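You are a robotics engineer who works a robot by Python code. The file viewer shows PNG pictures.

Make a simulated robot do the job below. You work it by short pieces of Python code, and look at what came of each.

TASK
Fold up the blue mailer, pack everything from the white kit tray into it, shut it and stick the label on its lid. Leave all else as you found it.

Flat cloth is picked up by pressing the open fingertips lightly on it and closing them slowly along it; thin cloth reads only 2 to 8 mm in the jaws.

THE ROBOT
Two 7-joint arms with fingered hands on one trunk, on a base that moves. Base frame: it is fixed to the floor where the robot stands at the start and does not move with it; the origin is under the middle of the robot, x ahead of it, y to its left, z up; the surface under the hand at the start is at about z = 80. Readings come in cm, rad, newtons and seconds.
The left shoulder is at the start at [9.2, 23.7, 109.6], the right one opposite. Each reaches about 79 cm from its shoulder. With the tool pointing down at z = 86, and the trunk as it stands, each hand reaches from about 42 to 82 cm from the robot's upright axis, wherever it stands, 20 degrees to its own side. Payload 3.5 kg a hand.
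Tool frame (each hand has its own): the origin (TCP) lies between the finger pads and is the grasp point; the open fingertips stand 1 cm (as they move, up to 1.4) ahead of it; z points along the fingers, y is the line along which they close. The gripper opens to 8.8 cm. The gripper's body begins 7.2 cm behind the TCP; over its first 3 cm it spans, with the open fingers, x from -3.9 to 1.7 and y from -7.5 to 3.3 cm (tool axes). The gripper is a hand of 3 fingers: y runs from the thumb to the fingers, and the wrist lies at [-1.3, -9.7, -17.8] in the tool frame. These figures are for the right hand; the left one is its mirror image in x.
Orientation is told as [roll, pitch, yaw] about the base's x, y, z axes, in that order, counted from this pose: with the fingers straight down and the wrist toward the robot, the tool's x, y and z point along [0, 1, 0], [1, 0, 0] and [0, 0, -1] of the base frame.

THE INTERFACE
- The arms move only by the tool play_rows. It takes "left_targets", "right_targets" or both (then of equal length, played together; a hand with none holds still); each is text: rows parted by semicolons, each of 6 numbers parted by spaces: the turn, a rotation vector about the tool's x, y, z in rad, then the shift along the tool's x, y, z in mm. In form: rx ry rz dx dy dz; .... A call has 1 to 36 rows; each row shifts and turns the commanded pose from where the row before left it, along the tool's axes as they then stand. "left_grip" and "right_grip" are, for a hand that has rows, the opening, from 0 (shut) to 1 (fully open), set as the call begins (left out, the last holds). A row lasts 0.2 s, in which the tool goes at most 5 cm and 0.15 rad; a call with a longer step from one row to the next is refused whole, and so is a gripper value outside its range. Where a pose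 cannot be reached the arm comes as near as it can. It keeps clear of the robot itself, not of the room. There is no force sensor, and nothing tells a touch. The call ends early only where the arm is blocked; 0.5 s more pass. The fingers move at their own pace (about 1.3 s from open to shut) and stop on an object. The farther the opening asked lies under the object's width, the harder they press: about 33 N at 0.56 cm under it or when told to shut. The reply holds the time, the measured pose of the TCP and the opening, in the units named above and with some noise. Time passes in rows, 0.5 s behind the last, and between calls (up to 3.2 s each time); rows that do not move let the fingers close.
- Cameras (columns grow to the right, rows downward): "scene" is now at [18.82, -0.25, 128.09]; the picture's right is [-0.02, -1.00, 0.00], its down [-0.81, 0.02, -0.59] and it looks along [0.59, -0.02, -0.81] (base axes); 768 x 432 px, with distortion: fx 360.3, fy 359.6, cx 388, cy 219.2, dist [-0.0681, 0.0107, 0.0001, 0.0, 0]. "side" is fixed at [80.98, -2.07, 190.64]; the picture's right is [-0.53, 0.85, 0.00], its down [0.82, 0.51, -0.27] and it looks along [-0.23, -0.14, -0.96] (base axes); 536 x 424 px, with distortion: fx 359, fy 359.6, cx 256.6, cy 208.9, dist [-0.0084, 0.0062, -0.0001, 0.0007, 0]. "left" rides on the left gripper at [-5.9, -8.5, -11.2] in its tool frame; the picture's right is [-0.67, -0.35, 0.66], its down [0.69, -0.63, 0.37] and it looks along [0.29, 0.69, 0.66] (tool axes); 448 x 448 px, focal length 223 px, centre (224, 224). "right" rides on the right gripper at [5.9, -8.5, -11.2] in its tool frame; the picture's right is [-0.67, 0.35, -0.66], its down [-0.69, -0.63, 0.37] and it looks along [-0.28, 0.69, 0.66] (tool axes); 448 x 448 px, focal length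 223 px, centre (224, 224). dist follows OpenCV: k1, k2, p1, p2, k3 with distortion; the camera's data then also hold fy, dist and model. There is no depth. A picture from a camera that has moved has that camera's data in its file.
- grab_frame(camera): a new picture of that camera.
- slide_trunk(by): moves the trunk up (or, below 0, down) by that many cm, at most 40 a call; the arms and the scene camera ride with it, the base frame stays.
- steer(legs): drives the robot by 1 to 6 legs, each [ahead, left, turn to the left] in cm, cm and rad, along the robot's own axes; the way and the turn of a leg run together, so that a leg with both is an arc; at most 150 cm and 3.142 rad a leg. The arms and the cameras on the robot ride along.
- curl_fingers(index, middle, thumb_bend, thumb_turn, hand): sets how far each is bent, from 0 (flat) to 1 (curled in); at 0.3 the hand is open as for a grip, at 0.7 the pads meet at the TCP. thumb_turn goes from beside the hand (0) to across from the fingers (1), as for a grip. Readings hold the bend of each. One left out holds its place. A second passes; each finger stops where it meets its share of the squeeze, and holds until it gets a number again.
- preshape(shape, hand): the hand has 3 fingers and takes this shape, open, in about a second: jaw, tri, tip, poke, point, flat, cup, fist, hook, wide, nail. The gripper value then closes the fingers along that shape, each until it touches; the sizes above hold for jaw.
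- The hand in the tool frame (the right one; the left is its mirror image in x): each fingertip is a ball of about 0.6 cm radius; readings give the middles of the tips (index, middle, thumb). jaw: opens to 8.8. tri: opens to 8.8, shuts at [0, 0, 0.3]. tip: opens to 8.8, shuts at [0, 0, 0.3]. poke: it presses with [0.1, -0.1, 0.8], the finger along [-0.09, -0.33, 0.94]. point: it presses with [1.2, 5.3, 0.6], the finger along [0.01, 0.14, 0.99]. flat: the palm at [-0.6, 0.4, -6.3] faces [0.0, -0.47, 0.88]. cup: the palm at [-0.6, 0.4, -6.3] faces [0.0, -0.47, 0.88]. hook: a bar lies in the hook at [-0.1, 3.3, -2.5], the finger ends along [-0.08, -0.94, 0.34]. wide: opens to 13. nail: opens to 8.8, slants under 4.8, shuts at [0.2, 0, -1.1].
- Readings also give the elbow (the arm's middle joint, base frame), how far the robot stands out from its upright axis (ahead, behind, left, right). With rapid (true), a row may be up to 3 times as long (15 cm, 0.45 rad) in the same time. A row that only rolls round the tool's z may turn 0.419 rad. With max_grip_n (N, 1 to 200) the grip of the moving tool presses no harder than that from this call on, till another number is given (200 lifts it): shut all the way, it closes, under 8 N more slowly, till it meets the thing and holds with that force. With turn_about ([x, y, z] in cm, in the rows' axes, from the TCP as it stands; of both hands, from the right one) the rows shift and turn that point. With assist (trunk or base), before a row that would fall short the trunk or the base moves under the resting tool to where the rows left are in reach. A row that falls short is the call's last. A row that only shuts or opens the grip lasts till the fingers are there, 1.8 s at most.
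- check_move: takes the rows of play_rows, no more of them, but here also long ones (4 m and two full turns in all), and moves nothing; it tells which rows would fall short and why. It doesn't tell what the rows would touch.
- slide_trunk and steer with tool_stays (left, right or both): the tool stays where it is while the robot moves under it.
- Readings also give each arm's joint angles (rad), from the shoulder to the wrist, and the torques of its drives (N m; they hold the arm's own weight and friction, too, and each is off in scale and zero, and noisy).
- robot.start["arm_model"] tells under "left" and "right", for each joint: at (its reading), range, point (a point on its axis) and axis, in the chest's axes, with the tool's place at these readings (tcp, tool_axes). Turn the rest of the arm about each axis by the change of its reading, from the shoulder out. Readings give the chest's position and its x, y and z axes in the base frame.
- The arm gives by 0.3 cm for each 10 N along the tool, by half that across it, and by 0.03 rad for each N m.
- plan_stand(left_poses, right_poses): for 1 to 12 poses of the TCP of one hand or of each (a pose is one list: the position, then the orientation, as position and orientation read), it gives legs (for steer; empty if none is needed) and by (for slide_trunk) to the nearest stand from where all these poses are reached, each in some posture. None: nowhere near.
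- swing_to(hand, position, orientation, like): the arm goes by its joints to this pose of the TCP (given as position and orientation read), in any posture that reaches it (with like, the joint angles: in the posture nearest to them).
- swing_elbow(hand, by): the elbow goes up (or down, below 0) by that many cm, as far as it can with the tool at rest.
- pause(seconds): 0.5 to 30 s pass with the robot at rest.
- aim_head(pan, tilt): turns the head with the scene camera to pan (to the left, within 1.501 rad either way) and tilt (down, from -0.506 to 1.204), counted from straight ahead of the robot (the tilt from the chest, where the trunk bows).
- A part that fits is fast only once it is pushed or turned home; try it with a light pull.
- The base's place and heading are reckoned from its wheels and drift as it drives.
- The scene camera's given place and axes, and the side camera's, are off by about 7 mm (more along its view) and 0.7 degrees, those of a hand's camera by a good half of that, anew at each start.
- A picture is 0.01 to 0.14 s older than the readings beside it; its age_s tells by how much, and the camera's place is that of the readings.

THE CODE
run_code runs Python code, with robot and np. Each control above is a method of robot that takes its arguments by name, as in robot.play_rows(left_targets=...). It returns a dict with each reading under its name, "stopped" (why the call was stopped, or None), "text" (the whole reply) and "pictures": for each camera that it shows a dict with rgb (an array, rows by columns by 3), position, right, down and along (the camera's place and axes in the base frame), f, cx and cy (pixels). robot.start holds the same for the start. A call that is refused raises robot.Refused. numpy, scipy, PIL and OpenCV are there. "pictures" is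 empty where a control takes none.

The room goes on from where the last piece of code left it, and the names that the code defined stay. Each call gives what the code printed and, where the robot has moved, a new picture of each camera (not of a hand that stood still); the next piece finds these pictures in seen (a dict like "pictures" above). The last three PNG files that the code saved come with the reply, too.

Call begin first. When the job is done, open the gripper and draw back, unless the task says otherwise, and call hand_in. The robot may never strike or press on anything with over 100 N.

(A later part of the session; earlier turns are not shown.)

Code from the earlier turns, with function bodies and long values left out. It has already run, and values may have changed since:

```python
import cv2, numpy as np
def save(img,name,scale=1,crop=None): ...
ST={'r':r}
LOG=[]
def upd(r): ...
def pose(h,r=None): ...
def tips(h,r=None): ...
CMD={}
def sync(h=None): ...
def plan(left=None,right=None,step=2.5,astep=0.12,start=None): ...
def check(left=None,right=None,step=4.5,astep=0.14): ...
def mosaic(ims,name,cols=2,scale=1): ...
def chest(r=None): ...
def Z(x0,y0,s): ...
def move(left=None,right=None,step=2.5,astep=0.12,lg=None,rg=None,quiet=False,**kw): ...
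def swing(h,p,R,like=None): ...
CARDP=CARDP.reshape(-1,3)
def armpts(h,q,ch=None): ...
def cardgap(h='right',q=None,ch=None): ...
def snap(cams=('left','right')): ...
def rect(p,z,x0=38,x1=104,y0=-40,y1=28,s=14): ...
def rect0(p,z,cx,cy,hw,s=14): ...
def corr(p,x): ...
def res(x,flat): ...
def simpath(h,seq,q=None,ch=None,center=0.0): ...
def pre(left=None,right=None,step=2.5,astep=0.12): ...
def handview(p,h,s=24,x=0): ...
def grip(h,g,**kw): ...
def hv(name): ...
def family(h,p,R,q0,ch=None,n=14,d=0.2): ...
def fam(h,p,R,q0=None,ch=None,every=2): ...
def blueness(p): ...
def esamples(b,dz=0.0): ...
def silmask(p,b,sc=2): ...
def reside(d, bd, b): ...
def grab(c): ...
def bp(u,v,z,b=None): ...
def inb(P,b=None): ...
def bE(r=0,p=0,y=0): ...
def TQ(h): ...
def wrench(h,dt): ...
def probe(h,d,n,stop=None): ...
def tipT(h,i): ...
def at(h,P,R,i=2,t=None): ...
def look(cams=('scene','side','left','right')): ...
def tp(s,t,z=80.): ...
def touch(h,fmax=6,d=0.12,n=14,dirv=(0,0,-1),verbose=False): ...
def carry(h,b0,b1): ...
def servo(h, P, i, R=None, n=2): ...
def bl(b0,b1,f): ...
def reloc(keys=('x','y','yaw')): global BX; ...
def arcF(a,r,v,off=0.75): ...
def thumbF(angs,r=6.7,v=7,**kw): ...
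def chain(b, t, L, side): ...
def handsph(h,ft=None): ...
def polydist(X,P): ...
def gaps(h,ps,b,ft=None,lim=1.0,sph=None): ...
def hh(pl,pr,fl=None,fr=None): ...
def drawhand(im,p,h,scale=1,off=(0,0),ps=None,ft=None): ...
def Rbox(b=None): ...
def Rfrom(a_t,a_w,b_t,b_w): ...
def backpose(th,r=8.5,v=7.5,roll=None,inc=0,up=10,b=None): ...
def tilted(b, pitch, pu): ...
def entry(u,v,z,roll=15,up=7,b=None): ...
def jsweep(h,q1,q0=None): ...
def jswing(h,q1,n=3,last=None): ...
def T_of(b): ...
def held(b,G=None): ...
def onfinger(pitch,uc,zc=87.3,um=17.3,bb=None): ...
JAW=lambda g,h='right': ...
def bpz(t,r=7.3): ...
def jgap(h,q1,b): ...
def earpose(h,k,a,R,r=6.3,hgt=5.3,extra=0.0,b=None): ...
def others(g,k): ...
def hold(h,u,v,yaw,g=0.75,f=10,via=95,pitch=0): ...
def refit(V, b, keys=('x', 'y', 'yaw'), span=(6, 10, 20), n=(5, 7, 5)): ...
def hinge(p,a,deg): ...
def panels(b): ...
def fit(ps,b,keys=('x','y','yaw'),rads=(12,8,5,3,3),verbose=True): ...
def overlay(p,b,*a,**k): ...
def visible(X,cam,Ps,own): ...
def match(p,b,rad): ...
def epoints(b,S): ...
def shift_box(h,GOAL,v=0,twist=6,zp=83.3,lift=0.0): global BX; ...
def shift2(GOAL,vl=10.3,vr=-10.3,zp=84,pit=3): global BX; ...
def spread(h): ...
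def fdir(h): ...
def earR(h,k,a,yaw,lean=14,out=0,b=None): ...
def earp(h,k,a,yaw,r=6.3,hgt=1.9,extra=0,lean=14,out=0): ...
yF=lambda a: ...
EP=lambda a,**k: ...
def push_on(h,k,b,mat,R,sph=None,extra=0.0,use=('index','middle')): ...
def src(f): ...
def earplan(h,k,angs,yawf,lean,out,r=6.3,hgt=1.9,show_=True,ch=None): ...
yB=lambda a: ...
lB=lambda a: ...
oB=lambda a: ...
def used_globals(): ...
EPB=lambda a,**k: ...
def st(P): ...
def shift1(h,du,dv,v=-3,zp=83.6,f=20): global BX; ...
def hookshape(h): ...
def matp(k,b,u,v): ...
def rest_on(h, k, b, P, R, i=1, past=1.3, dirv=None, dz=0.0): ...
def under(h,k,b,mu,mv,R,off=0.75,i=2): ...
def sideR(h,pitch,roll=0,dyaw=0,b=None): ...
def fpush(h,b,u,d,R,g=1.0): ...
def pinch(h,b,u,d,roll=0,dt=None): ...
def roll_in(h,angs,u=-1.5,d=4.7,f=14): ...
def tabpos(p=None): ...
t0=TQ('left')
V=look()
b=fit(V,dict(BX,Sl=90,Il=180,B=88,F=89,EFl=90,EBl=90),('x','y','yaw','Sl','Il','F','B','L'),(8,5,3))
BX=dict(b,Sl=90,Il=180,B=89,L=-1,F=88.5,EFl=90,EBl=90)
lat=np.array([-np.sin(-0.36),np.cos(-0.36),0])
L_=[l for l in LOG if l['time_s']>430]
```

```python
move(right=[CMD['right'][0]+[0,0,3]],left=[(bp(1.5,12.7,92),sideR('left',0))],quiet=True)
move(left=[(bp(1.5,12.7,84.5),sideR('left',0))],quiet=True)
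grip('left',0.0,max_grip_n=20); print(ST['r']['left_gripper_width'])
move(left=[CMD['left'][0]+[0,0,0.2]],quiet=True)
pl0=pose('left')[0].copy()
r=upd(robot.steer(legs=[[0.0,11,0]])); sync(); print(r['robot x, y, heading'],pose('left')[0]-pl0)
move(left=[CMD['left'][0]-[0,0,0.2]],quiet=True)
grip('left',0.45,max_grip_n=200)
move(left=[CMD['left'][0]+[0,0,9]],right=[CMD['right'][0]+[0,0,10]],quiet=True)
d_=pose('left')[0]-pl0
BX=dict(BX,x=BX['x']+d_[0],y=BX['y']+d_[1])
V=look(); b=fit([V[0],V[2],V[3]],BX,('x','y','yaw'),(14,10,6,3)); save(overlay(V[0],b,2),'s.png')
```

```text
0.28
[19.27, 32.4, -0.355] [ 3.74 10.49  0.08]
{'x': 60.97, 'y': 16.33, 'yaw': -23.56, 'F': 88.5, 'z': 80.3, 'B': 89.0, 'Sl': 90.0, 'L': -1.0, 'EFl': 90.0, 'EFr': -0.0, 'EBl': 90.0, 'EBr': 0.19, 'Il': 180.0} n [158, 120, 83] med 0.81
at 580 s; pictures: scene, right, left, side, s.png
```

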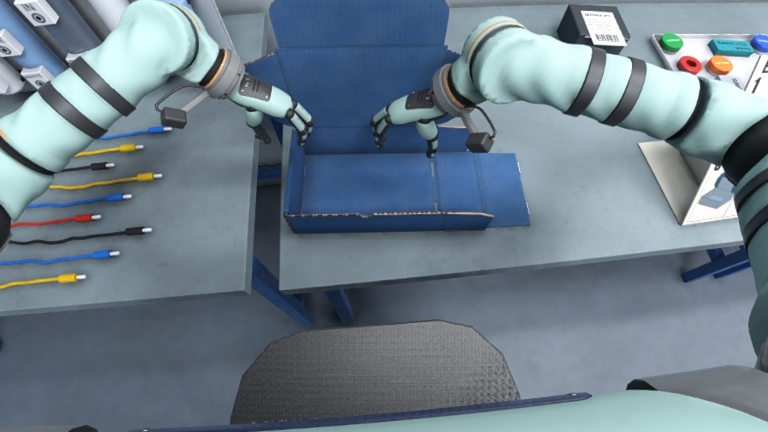

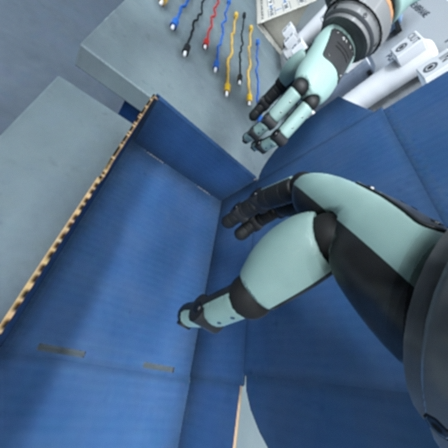

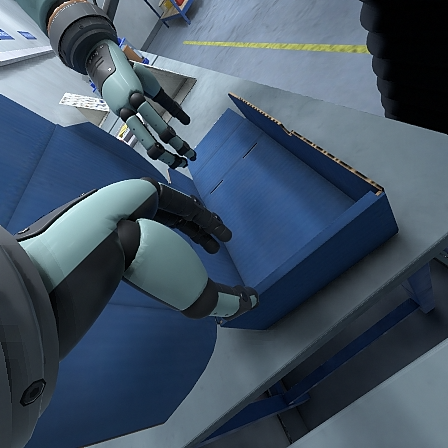

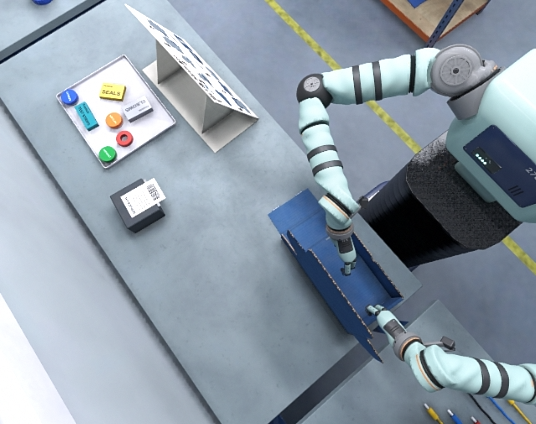

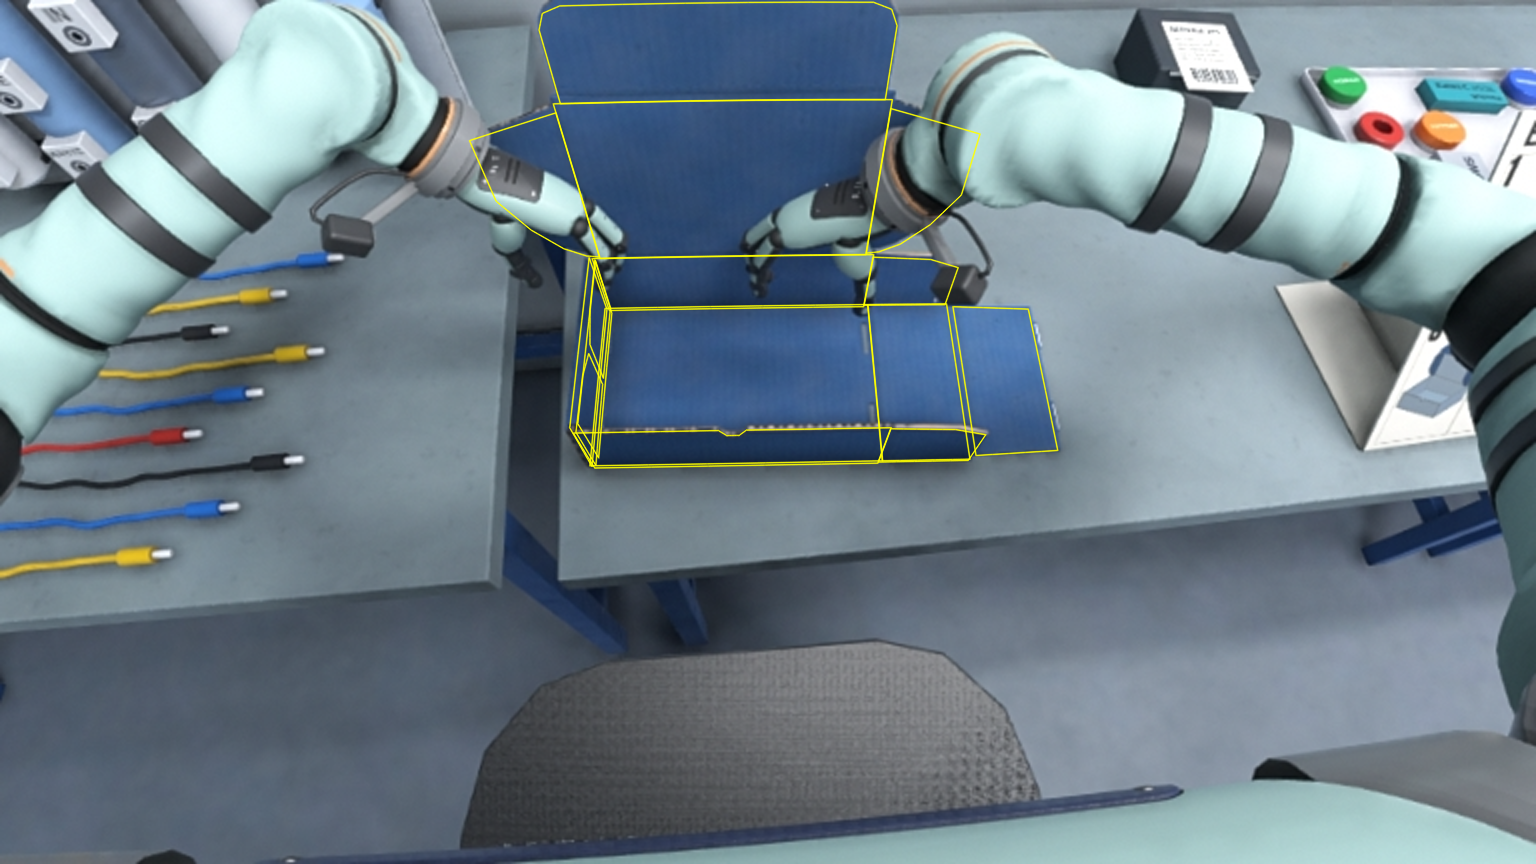

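```python
BX=dict(b); V=reloc(('x','y','yaw','F','B','L'))
print(st(bp(0,0,80)))
WRout=[(bp(-2,-26,93),bE(0,5,85))]
WLh=[(bp(-0.5,5,95),bE(0,0,-70))]
print(hh(WLh[0],WRout[0]))
pre(left=WLh,right=WRout)
print([gaps('right',w,BX,lim=2.5) for w in plan(right=WRout,step=4)['right']])
move(left=WLh,right=WRout,lg=0.75,quiet=True)
hold('left',-0.5,5,-70,f=16)
spread('right')
```

```text
{'x': 60.86, 'y': 16.39, 'yaw': -23.54, 'F': 89.69, 'z': 80.3, 'B': 86.35, 'Sl': 90.0, 'L': 2.75, 'EFl': 90.0, 'EFr': -0.0, 'EBl': 90.0, 'EBr': 0.19, 'Il': 180.0} n [159, 121, 112] med 0.96
{'x': 61.2, 'y': 16.36, 'yaw': -23.59, 'F': 89.69, 'z': 80.3, 'B': 86.35, 'Sl': 90.0, 'L': 2.75, 'EFl': 90.0, 'EFr': -0.0, 'EBl': 90.0, 'EBr': 0.19, 'Il': 180.0} n [239] med 0.52
[15.7 16.7]
(20.8, 'middle', 'middle')
pre left maxerr 0.00 min margin 0.64 card 59.5 qend [ 0.95  0.74 -0.88  1.87  1.62 -1.32  0.22]
pre right maxerr 0.00 min margin 0.55 card 18.3 qend [ 0.77  1.35 -0.9   1.91  2.13 -1.16 -0.56]
[{}, {}, {}, {}, {}, {}]
hold gaps {}
left touch: cmd [62.4  21.17 80.34] tipz [80.83 81.02 80.98] F [-0.6  0.  18.3] steps 7
[[0.88, 7.23, -1.16], [-0.97, 7.49, -0.43], [0.26, -6.36, -0.52]]
at 591 s; pictures: scene, right, left, side
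```

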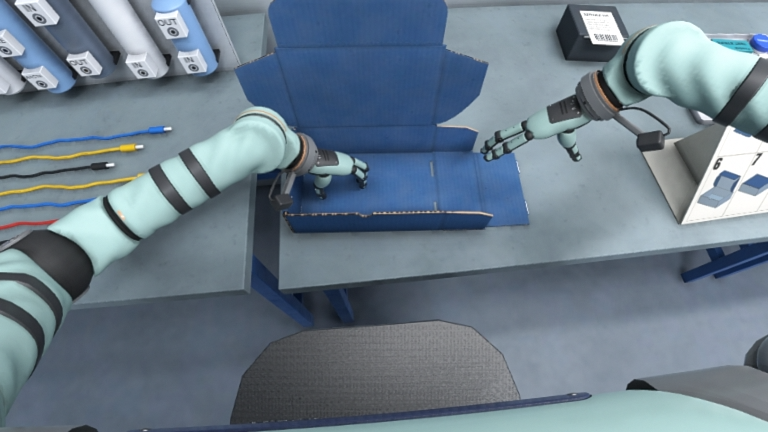

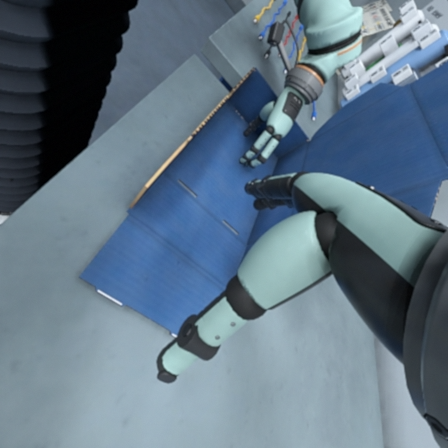

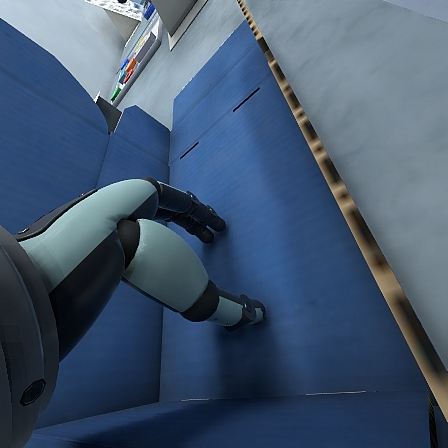

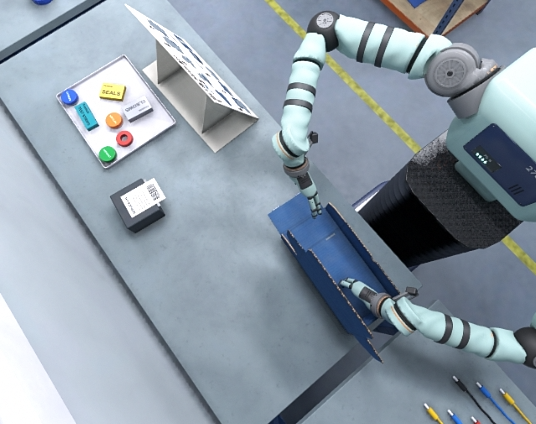

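```python
V=look(); BX=fit(V,BX,('x','y','yaw','F','B','L','EBr','EFr'),(6,4,3))
BX.update(EBr=0,EFr=0)
W=earplan('right','EBr',[0,15,30,50,70,90,110,125,139],lambda a:-yB(a),lB,oB)
EPBr=lambda a,**k: earp('right','EBr',a,-yB(a),lean=lB(a),out=oB(a),**k)
pa,Ra_=EPBr(0,extra=1.0)
WA=[(pa+Rbox()@[-5,-6,4],Ra_),(pa+Rbox()@[0,-6,1],Ra_),(pa,Ra_)]
pre(right=WA+W)
def pathgaps(h,W,b,lim=1.5,step=1,ft=None,skip=()):
    o={}; sp=handsph(h,ft)
    for w in plan(**{h:W},step=step)[h]:
        for k,v in gaps(h,w,b,lim=lim,sph=sp).items():
            if not k.endswith(tuple(skip)) or not skip: o[k]=min(o.get(k,9),v)
    return o
print(pathgaps('right',WA,BX))
```

```text
{'x': 60.96, 'y': 16.33, 'yaw': -23.41, 'F': 89.07, 'z': 80.3, 'B': 85.74, 'Sl': 90.0, 'L': 3.76, 'EFl': 90.0, 'EFr': 0.3, 'EBl': 90.0, 'EBr': 1.2, 'Il': 180.0} n [173, 225, 42, 164] med 0.52
0 [ 11.2 -25.8  84.6] [10. 26. 77.] {} 19.3 e 0.00 mg 0.76
15 [  9.1 -26.   84.7] [11. 26. 73.] {} 18.9 e 0.00 mg 0.88
30 [  6.9 -25.8  84.7] [13. 25. 70.] {'middletip/Sr': 0.8} 18.1 e 0.00 mg 0.86
50 [  4.1 -24.8  84.6] [14. 22. 65.] {} 16.7 e 0.00 mg 0.84
70 [  1.8 -22.9  84.3] [12. 19. 58.] {} 14.8 e 0.00 mg 0.91
90 [  0.1 -20.5  84. ] [ 7. 17. 50.] {} 12.5 e 0.00 mg 0.87
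110 [ -0.5 -17.8  83.9] [ 1. 16. 43.] {} 10.0 e 0.00 mg 0.74
125 [ -0.5 -16.1  83.9] [-3. 16. 38.] {} 8.4 e 0.00 mg 0.68
139 [ -0.3 -14.6  83.9] [-7. 17. 33.] {} 7.1 e 0.00 mg 0.66
pre right maxerr 0.01 min margin 0.63 card 16.0 qend [ 0.96  0.91 -1.23  1.86  1.29 -1.23  0.57]
{'middletip/table': 0.9, 'index/EBr': 1.0, 'indextip/EBr': 1.0, 'middle/table': 1.4}
at 591 s; pictures: none, as the robot has not moved
```

```python
move(right=WA,step=2,quiet=True)
save(grab('right'),'a.png',1.5)
move(right=[EPBr(a) for a in (0,10,20,30,45,60,75,90)],step=1.2,astep=0.08)
V=look(); b=fit(V,dict(BX,EBr=88),('x','y','yaw','B','L','EBr'),(8,5,3))
mosaic([overlay(V[2],b,1.5),overlay(V[3],b,1.5)],'h.png')
```

```text
right at [52.76 -2.87 84.19] err [-0.09 -0.28  0.1 ] rot err [-0.2 -0.1 -0.2] w 13.76 elb [27.14, -18.11, 111.58] mg 0.86
{'x': 60.95, 'y': 16.34, 'yaw': -23.46, 'F': 89.07, 'z': 80.3, 'B': 84.03, 'Sl': 90.0, 'L': 6.06, 'EFl': 90.0, 'EBl': 90.0, 'EBr': 101.75, 'Il': 180.0} n [184, 222, 37, 47] med 0.62
at 598 s; pictures: scene, right, side, a.png, h.png
```

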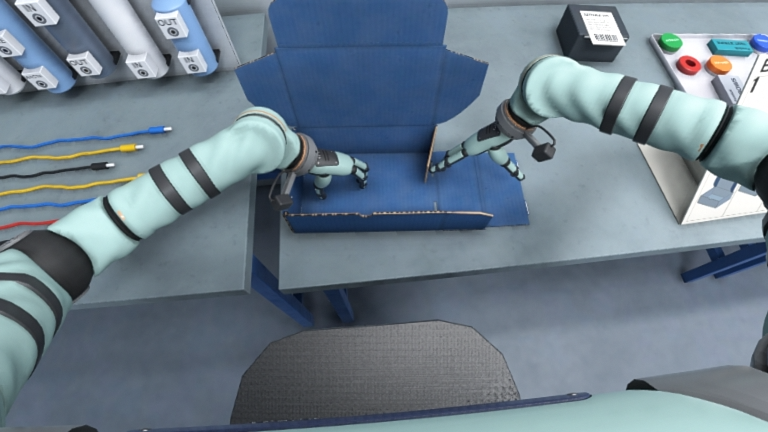

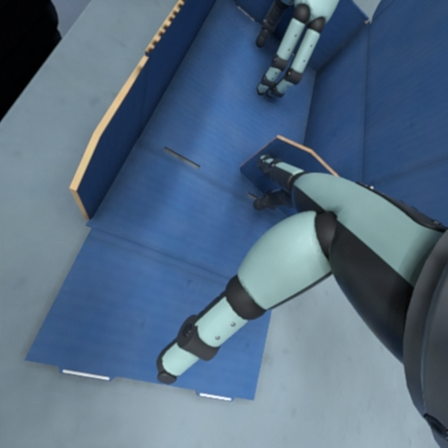

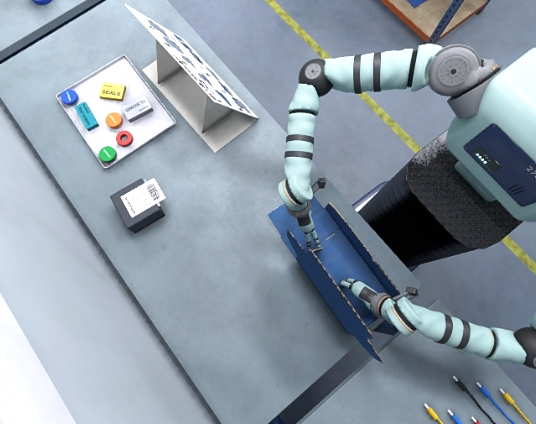

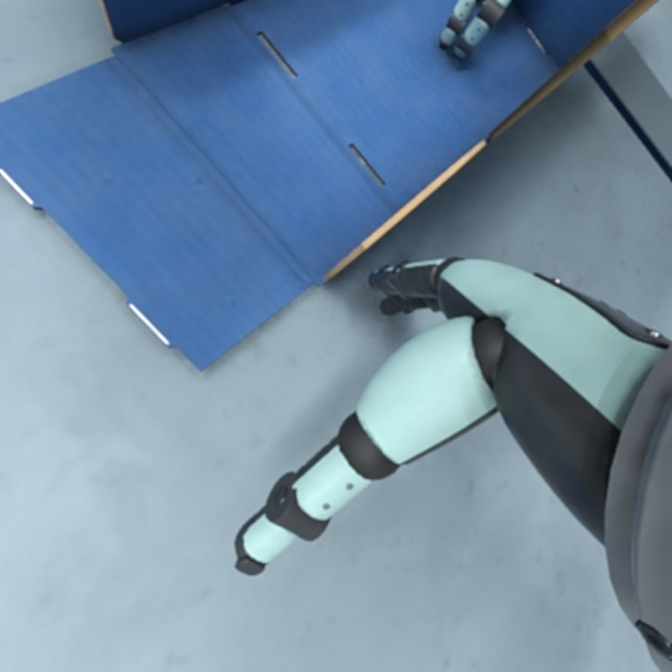

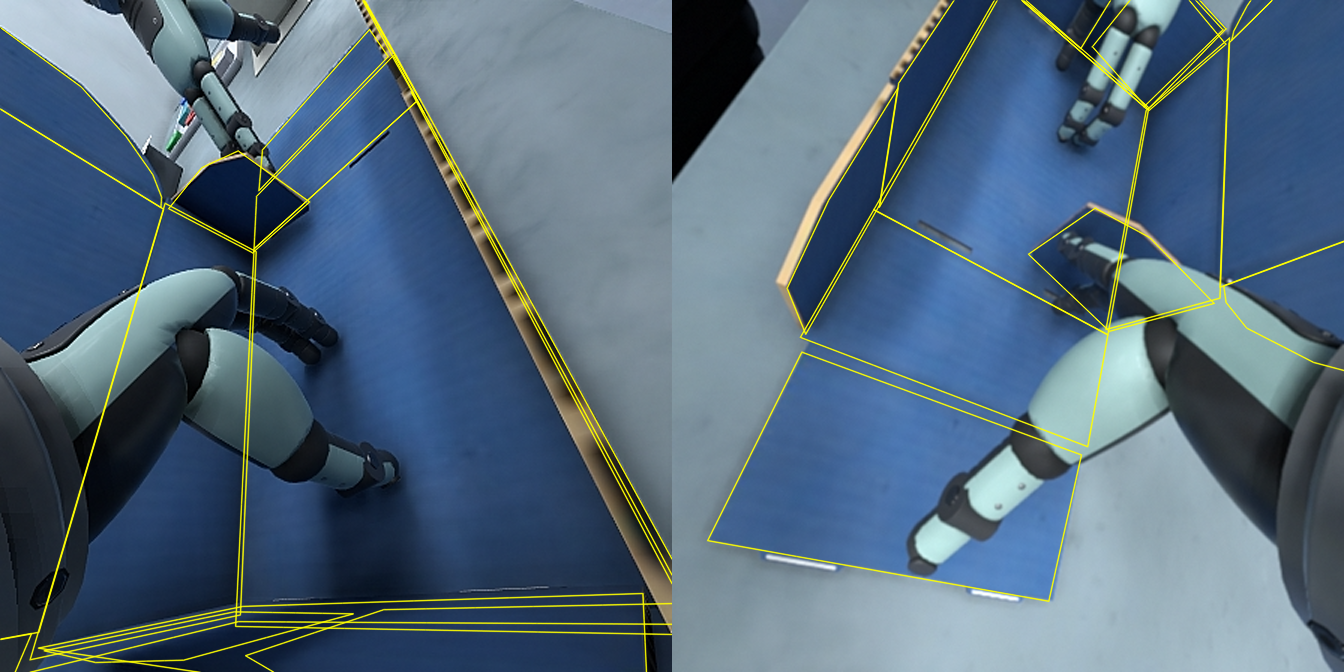

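```python
print(ST['r']['right_fingertips'],ST['r']['right_bend'])
W=[EPBr(a) for a in (105,116,126,132)]
for a,w in zip((105,116,126,132),W): print(a,inb(w[0]),others(gaps('right',w,dict(BX,EBr=a),lim=0.8),'EBr'),hh(pose('left'),w))
print(inb(CMD['right'][0]))
move(right=W,step=1.2,astep=0.08)
V=look(); b=fit(V,dict(BX,EBr=133),('x','y','yaw','B','L','EBr'),(10,6,3))
print(ST['r']['right_fingertips'],ST['r']['right_bend'])
mosaic([overlay(V[2],b,1.5),overlay(V[3],b,1.5)],'h.png')
```

```text
[[1.68, 8.46, -2.78], [-0.97, 7.49, -0.43], [0.17, -6.54, -0.46]] [0.0, 0.13, 0.03, 0.95]
105 [ -0.55 -20.19  84.34] {'middletip/Sr': 0.7} (10.6, 'middle', 'index')
116 [ -0.83 -18.59  84.32] {'middletip/floor': 0.8} (9.1, 'middle', 'index')
126 [ -0.8  -17.16  84.33] {} (7.7, 'middle', 'index')
132 [ -0.66 -16.34  84.35] {} (7.0, 'middle', 'index')
[  0.08 -20.58  84.09]
right at [53.94  1.4  84.26] err [ 0.09 -0.2  -0.09] rot err [ 0.  -0.1  0. ] w 14.49 elb [30.4, -16.56, 111.94] mg 0.69
{'x': 60.8, 'y': 16.15, 'yaw': -23.22, 'F': 89.07, 'z': 80.3, 'B': 83.45, 'Sl': 90.0, 'L': 6.69, 'EFl': 90.0, 'EBl': 90.0, 'EBr': 127.31, 'Il': 180.0} n [182, 219, 45, 44] med 0.53
[[2.76, 8.89, -3.96], [-0.97, 7.49, -0.43], [0.17, -6.54, -0.46]] [0.0, 0.13, 0.03, 0.95]
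at 600 s; pictures: scene, right, side, h.png
```

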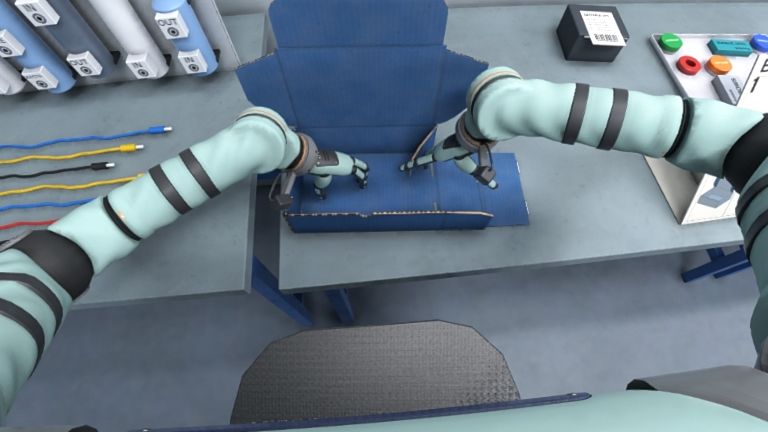

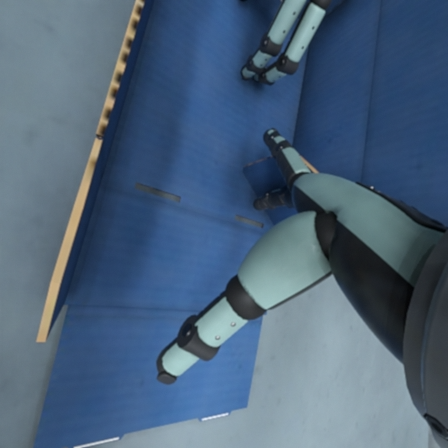

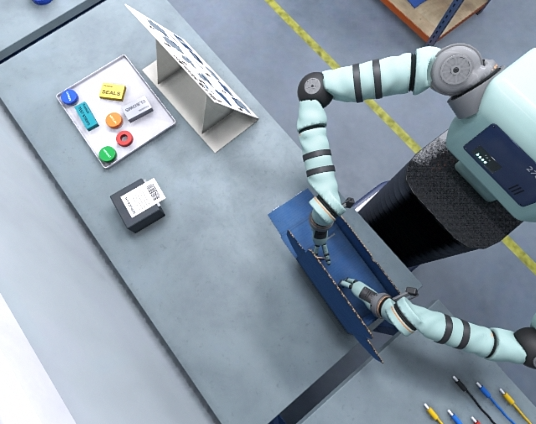

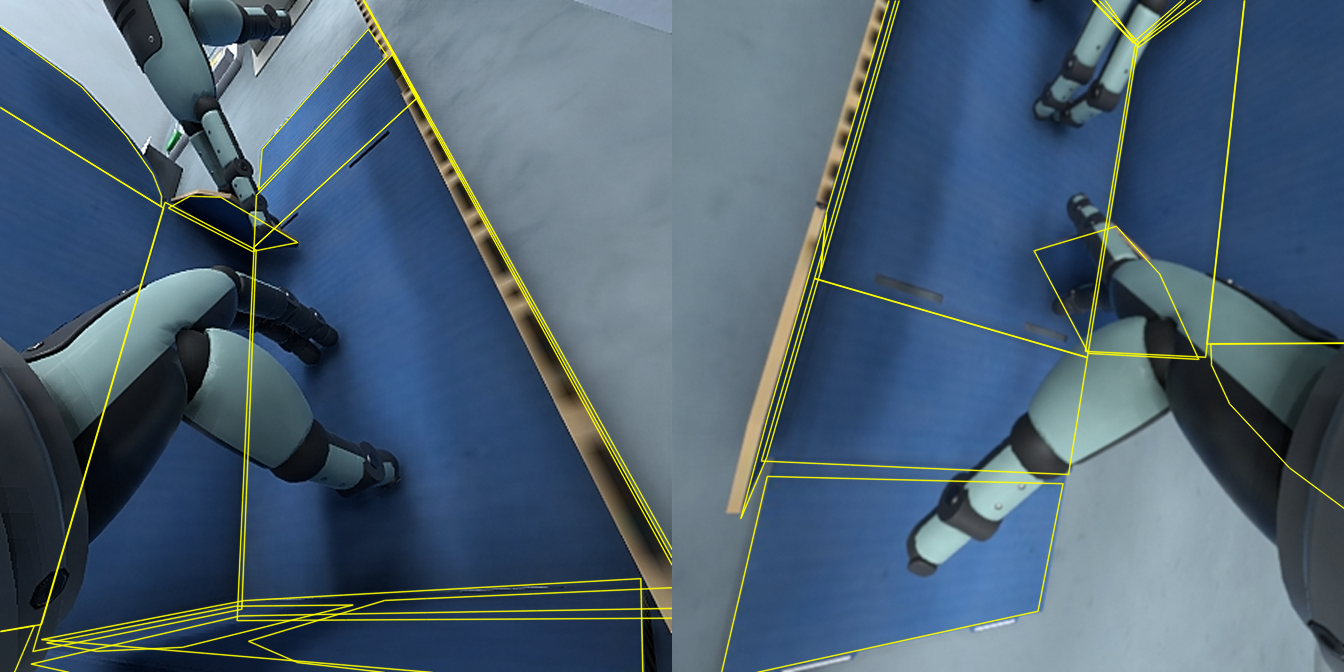

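```python
import contextlib
SPR={'right':[[0.88,7.23,-1.16],[-0.97,7.49,-0.43],[0.2,-6.5,-0.5]]}
@contextlib.contextmanager
def frozen(h,ft):
    old=ST['r']; ST['r']=dict(old,**{h+'_fingertips':ft})
    try: yield
    finally: ST['r']=old
with frozen('right',SPR['right']):
    Wf={a:EPBr(a) for a in (76,90,104,118,126,130,134,138,141)}
for a,w in Wf.items(): print(a,inb(w[0]),inb(w[0]+w[1]@tipT('right',1)))
print('now',inb(tips('right')))
print(gaps('right',Wf[138],dict(BX,EBr=138),lim=1.0))
```

```text
76 [  1.18 -22.26  84.18] [  3.58 -15.4   82.08]
90 [  0.14 -20.5   84.03] [  3.14 -13.81  82.17]
104 [ -0.42 -18.62  83.93] [  3.15 -12.16  82.23]
118 [ -0.56 -16.87  83.87] [  3.53 -10.71  82.26]
126 [ -0.53 -15.99  83.87] [  3.84 -10.02  82.27]
130 [ -0.48 -15.56  83.87] [ 4.03 -9.69 82.28]
134 [ -0.4  -15.13  83.89] [ 4.24 -9.38 82.28]
138 [ -0.3  -14.72  83.9 ] [ 4.47 -9.08 82.28]
141 [ -0.22 -14.41  83.92] [ 4.66 -8.86 82.28]
now [[  1.91  -6.66  84.12]
 [  4.   -10.95  81.75]
 [ -3.75 -21.33  87.27]]
{'index/EBr': 0.8, 'middle/EBr': 0.0, 'middletip/EBr': 0.0}
at 600 s; pictures: none, as the robot has not moved
```

```python
move(right=[Wf[134]],step=0.5,quiet=True)
V=look(); b=fit(V,dict(BX,EBr=135),('x','y','yaw','B','L','EBr'),(10,6,3)); print(ST['r']['right_fingertips'])
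move(right=[Wf[a] for a in (126,118,104,90,76)]+[Wf[76][0]+Rbox()@[-1,-4,1]],step=1.0,quiet=True)
V=look(); b=fit(V,dict(BX,EBr=92),('x','y','yaw','B','L','EBr'),(10,6,3)); print(ST['r']['right_fingertips'])
mosaic([overlay(V[2],b,1.5),overlay(V[3],b,1.5)],'h.png')
```

```text
{'x': 60.99, 'y': 16.06, 'yaw': -22.69, 'F': 89.07, 'z': 80.3, 'B': 85.1, 'Sl': 90.0, 'L': 4.95, 'EFl': 90.0, 'EBl': 90.0, 'EBr': 134.98, 'Il': 180.0} n [178, 217, 57, 47] med 0.88
[[3.26, 8.88, -4.57], [-0.75, 7.62, -0.51], [0.24, -6.54, -0.66]]
{'x': 60.93, 'y': 16.34, 'yaw': -23.51, 'F': 89.07, 'z': 80.3, 'B': 85.13, 'Sl': 90.0, 'L': 4.47, 'EFl': 90.0, 'EBl': 90.0, 'EBr': 81.07, 'Il': 180.0} n [178, 222, 35, 51] med 0.59
[[3.43, 8.9, -4.52], [-0.9, 7.48, -0.46], [0.24, -6.54, -0.66]]
at 604 s; pictures: scene, right, side, h.png
```

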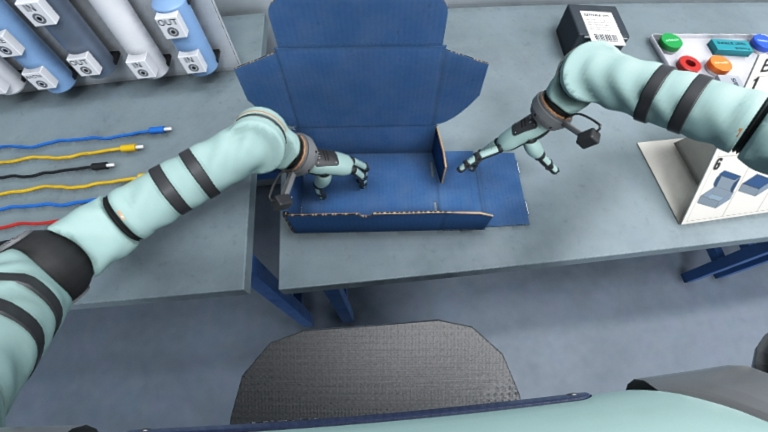

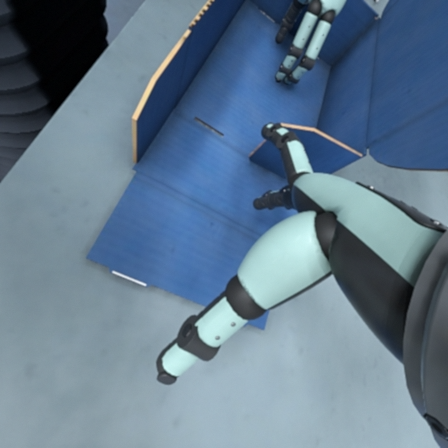

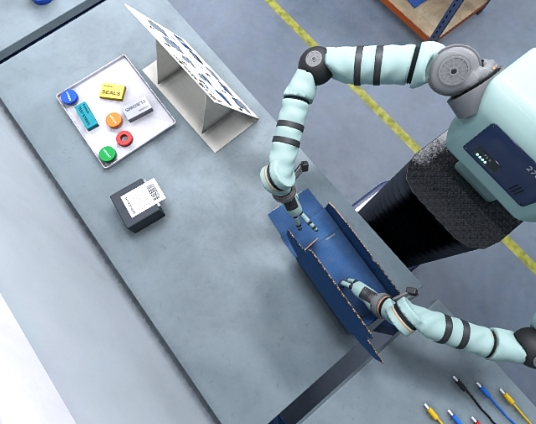

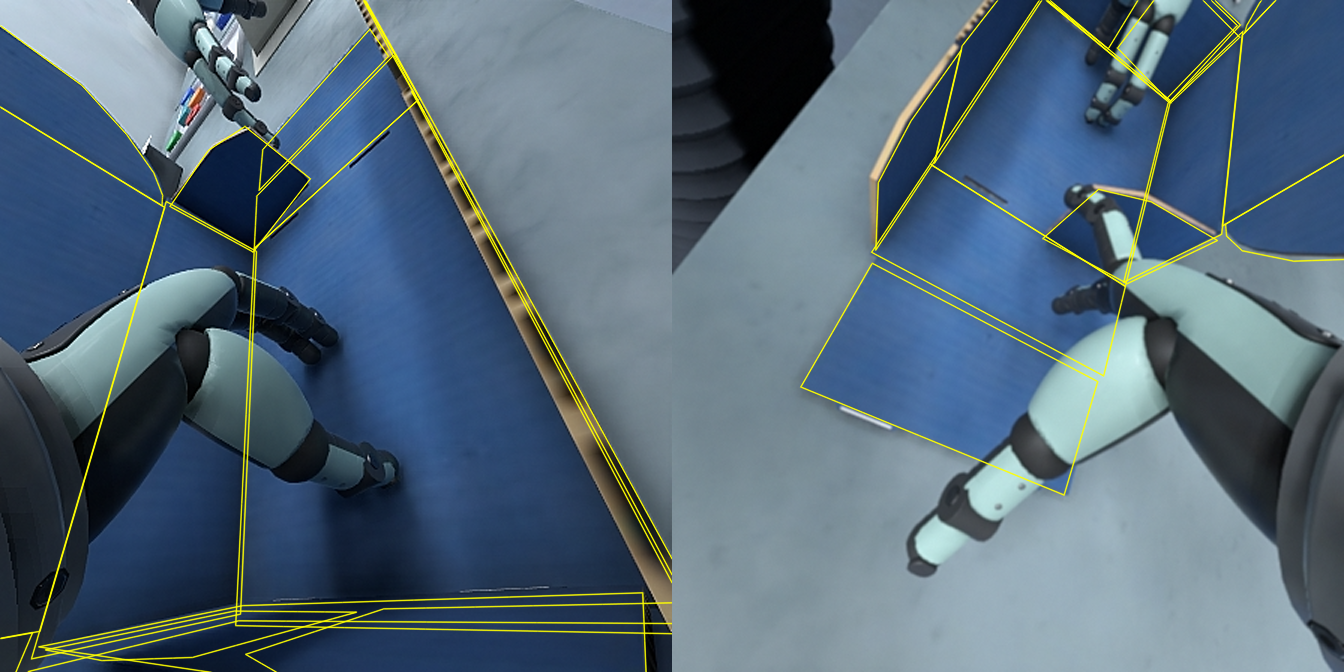

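```python
move(right=[CMD['right'][0]+[0,0,2]],quiet=True)
upd(robot.preshape(shape='wide',hand='right')); grip('right',1.0,max_grip_n=200); upd(robot.pause(seconds=1)); print(ST['r']['right_fingertips'],ST['r']['right_bend'])
angs=(70,85,100,115,128,138,146)
W=[EPBr(a) for a in angs]
for a,w in zip(angs,W): print(a,inb(w[0]),others(gaps('right',w,dict(BX,EBr=a),lim=0.8),'EBr'),hh(pose('left'),w))
pre(right=W)
```

```text
[[0.44, 6.99, -1.19], [-0.93, 7.11, -1.06], [0.05, -7.12, -1.26]] [0.13, 0.15, 0.0, 1.0]
70 [  1.54 -22.76  83.84] {} (14.7, 'middle', 'middle')
85 [  0.27 -21.    83.66] {} (13.1, 'middle', 'index')
100 [ -0.52 -19.25  83.52] {} (11.5, 'middle', 'index')
115 [ -0.89 -17.48  83.44] {} (9.9, 'middle', 'index')
128 [ -0.88 -15.93  83.43] {} (8.5, 'middle', 'index')
138 [ -0.66 -14.77  83.45] {} (7.5, 'middle', 'index')
146 [ -0.36 -13.89  83.49] {} (6.7, 'middle', 'index')
pre right maxerr 0.01 min margin 0.65 card 17.6 qend [ 0.99  0.88 -1.28  1.86  1.23 -1.24  0.68]
at 607 s; pictures: scene, right, side
```

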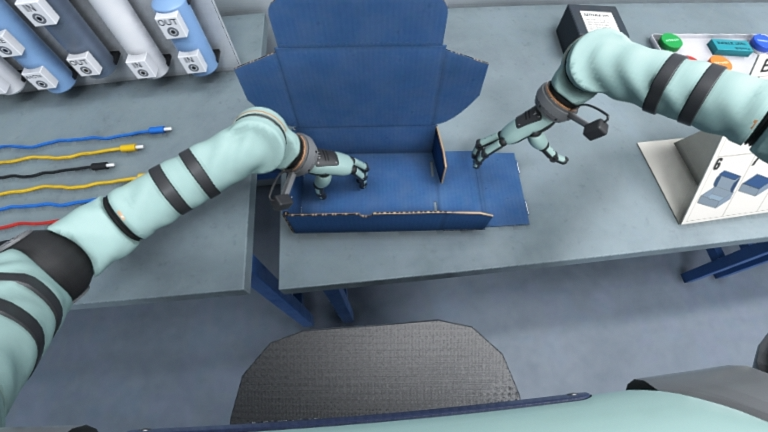

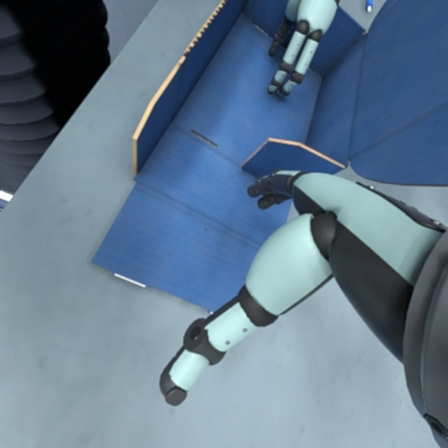

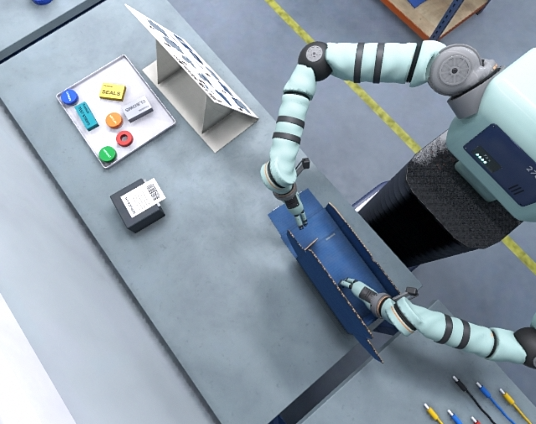

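```python
Wd={a:EPBr(a) for a in (70,85,100,115,128,138,143,147,150)}
move(right=[Wd[a] for a in (70,85,100,115,128,138,143)],step=1.2,astep=0.08,quiet=True)
V=look(); b=fit(V,dict(BX,EBr=140),('x','y','yaw','B','L','EBr'),(10,6,3)); print(ST['r']['right_fingertips'])
mosaic([overlay(V[2],b,1.5),overlay(V[3],b,1.5)],'a.png')
move(right=[Wd[a] for a in (128,115,100,85,70)],step=1.2,astep=0.08,quiet=True)
V=look(); b=fit(V,dict(BX,EBr=90),('x','y','yaw','B','L','EBr'),(10,6,3)); print(ST['r']['right_fingertips'])
mosaic([overlay(V[2],b,1.5),overlay(V[3],b,1.5)],'h.png')
```

```text
{'x': 61.05, 'y': 16.31, 'yaw': -22.58, 'F': 89.07, 'z': 80.3, 'B': 84.52, 'Sl': 90.0, 'L': 5.14, 'EFl': 90.0, 'EBl': 90.0, 'EBr': 137.98, 'Il': 180.0} n [174, 218, 52, 42] med 0.6
[[0.44, 6.99, -1.19], [-0.95, 6.7, -0.92], [0.05, -7.12, -1.26]]
{'x': 61.08, 'y': 16.4, 'yaw': -22.74, 'F': 89.07, 'z': 80.3, 'B': 83.62, 'Sl': 90.0, 'L': 5.66, 'EFl': 90.0, 'EBl': 90.0, 'EBr': 97.6, 'Il': 180.0} n [190, 223, 37, 44] med 0.52
[[0.44, 6.99, -1.19], [-0.84, 7.11, -1.07], [0.05, -7.12, -1.26]]
at 613 s; pictures: scene, right, side, a.png, h.png
```

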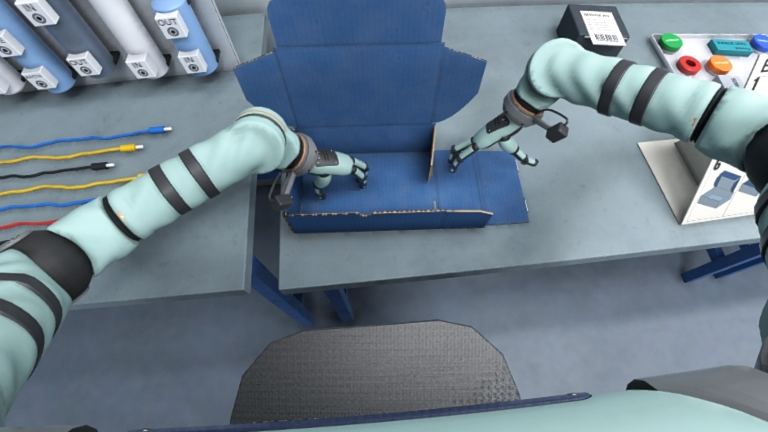

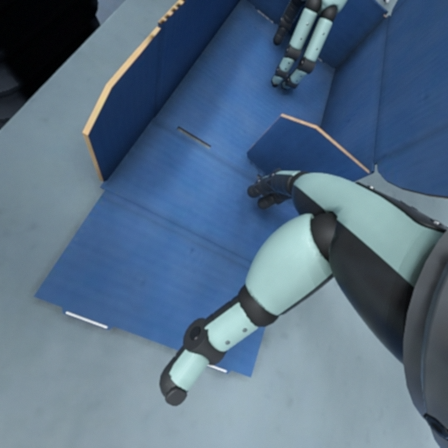

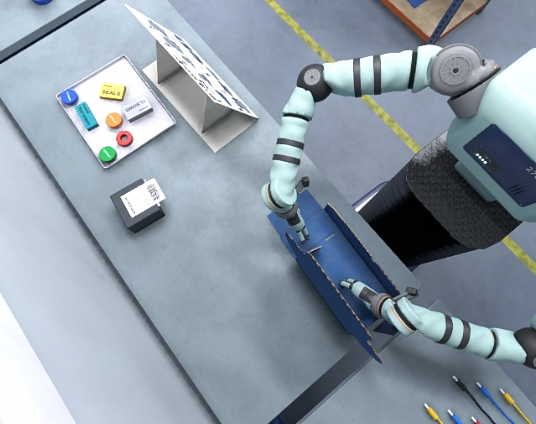

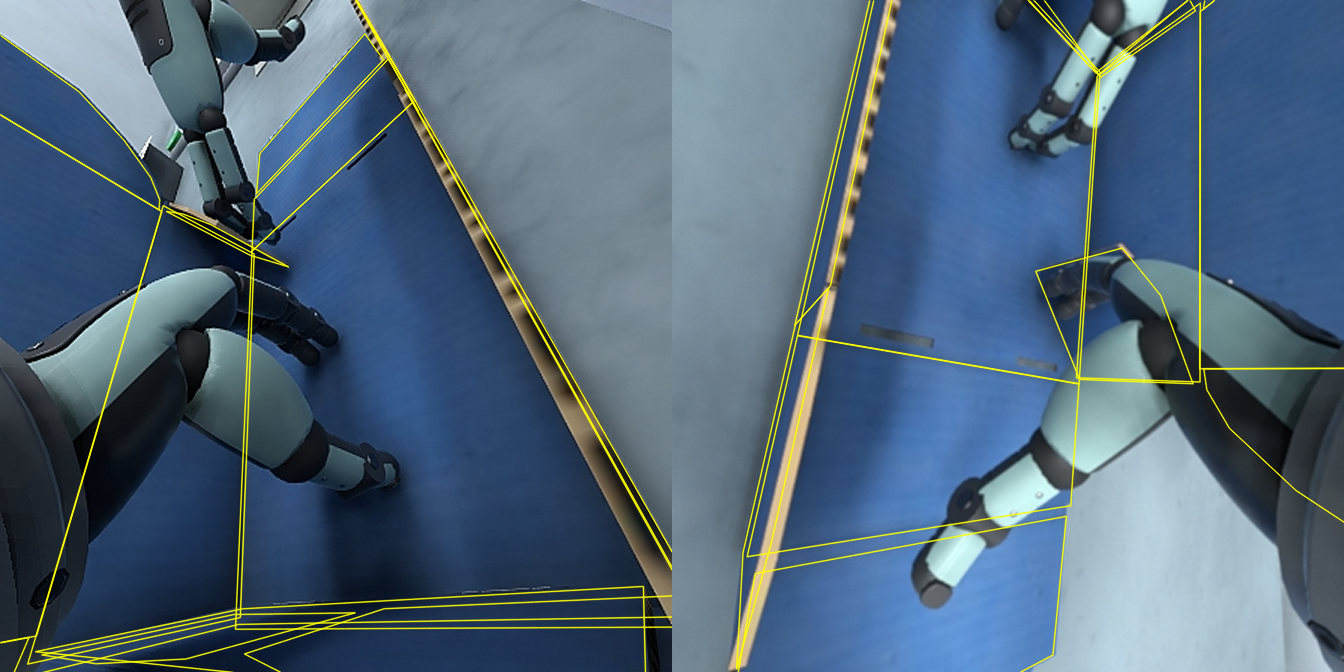

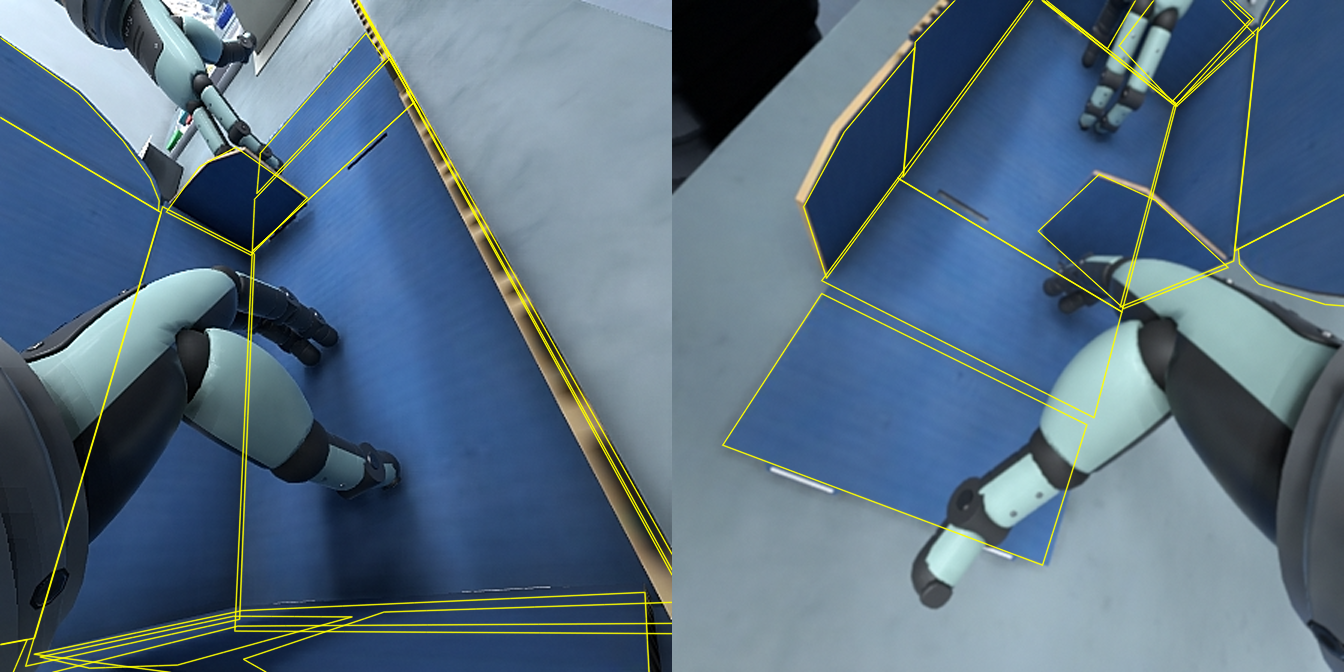

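```python
BX=dict(b,B=85,L=4)
yFr=lambda a:45+0.44*a
angs=[0,15,30,50,70,90,110,125,139]
W=earplan('right','EFr',angs,yFr,lambda a:16+5*min(1,a/60),lambda a:0)
EPFr=lambda a,**k: earp('right','EFr',a,yFr(a),lean=16+5*min(1,a/60),**k)
pa,Ra_=EPFr(0,extra=1.0)
WA=[CMD['right'][0]+Rbox()@[-1,-7,3],(pa+Rbox()@[0,-9,4],Ra_),(pa+Rbox()@[-1,-4,1],Ra_),(pa,Ra_)]
pre(right=WA+W); print(pathgaps('right',WA,BX))
```

```text
0 [-15.4 -23.3  84.1] [-13.  25.  17.] {} 19.8 e 0.00 mg 0.12
15 [-13.1 -24.2  83.8] [-11.  22.  25.] {} 19.4 e 0.00 mg 0.18
30 [-10.8 -24.6  83.5] [-10.  20.  32.] {} 18.8 e 0.00 mg 0.26
50 [ -7.7 -24.2  83.2] [-6. 17. 42.] {} 17.3 e 0.00 mg 0.40
70 [ -5.  -22.9  83.1] [-2. 15. 52.] {} 15.2 e 0.00 mg 0.57
90 [ -3.  -21.   83.1] [ 2. 15. 62.] {} 12.7 e 0.00 mg 0.74
110 [ -1.9 -18.6  83.2] [ 7. 16. 72.] {} 10.2 e 0.00 mg 0.88
125 [ -1.5 -16.9  83.3] [10. 17. 80.] {'wrist/Wr': 0.7} 8.7 e 0.00 mg 0.87
139 [ -1.5 -15.3  83.5] [12. 18. 87.] {'wrist/Wr': -0.5} 7.4 e 0.00 mg 0.82
pre right maxerr 0.01 min margin 0.02 card 15.3 qend [ 1.16  0.79 -1.4   1.47  2.14 -1.41 -0.57]
{'middle/EFr': 1.0, 'middletip/EFr': 1.5}
at 613 s; pictures: none, as the robot has not moved
```

```python
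yFr=lambda a:66+0.16*a
W=earplan('right','EFr',angs,yFr,lambda a:16+3*min(1,a/60),lambda a:0)
EPFr=lambda a,**k: earp('right','EFr',a,yFr(a),lean=16+3*min(1,a/60),**k)
pa,Ra_=EPFr(0,extra=1.0)
WA=[CMD['right'][0]+Rbox()@[-1,-7,3],(pa+Rbox()@[0,-9,4],Ra_),(pa+Rbox()@[-1,-4,1],Ra_),(pa,Ra_)]
pre(right=WA+W); print(pathgaps('right',WA,BX)); print(gaps('right',W[-1],dict(BX,EFr=139),lim=2.5))
check(right=WA+W)
```

```text
0 [-13.4 -24.7  84.6] [-17.  29.  35.] {} 19.4 e 0.00 mg 0.15
15 [-11.5 -25.2  84.2] [-15.  26.  39.] {} 19.1 e 0.00 mg 0.21
30 [ -9.5 -25.2  83.9] [-13.  23.  43.] {} 18.5 e 0.00 mg 0.29
50 [ -7.  -24.5  83.5] [-8. 19. 49.] {} 17.2 e 0.00 mg 0.42
70 [ -4.9 -23.   83.3] [-3. 18. 54.] {} 15.1 e 0.00 mg 0.57
90 [ -3.5 -20.8  83.4] [ 3. 18. 59.] {} 12.7 e 0.00 mg 0.72
110 [ -2.9 -18.5  83.6] [ 9. 19. 64.] {} 10.2 e 0.00 mg 0.84
125 [ -3.  -16.9  83.9] [13. 21. 68.] {} 8.6 e 0.00 mg 0.91
139 [ -3.3 -15.5  84.2] [16. 24. 72.] {} 7.4 e 0.00 mg 0.86
pre right maxerr 0.01 min margin 0.06 card 15.3 qend [ 1.14  0.82 -1.37  1.56  2.06 -1.42 -0.18]
{'middle/EFr': 1.0, 'middletip/EFr': 1.2}
{'index/floor': 1.9, 'indextip/floor': 1.5, 'middle/floor': 1.4, 'middletip/floor': 1.0, 'index/EFr': 0.0, 'indextip/EFr': 0.1, 'middle/EFr': 0.7, 'middletip/EFr': 1.0, 'middle/EBr': 2.3, 'palm/EBr': 2.0, 'wrist/Wr': 1.1, 'index/table': 2.4, 'indextip/table': 2.0, 'middle/table': 1.9, 'middletip/table': 1.5}
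every row is in reach
right fingertips at the last pose, as now bent (base frame): [[53.9, 10.0, 82.5], [55.1, 9.5, 82.0], [50.4, -2.5, 88.1]]
at 613 s; pictures: scene, side
```

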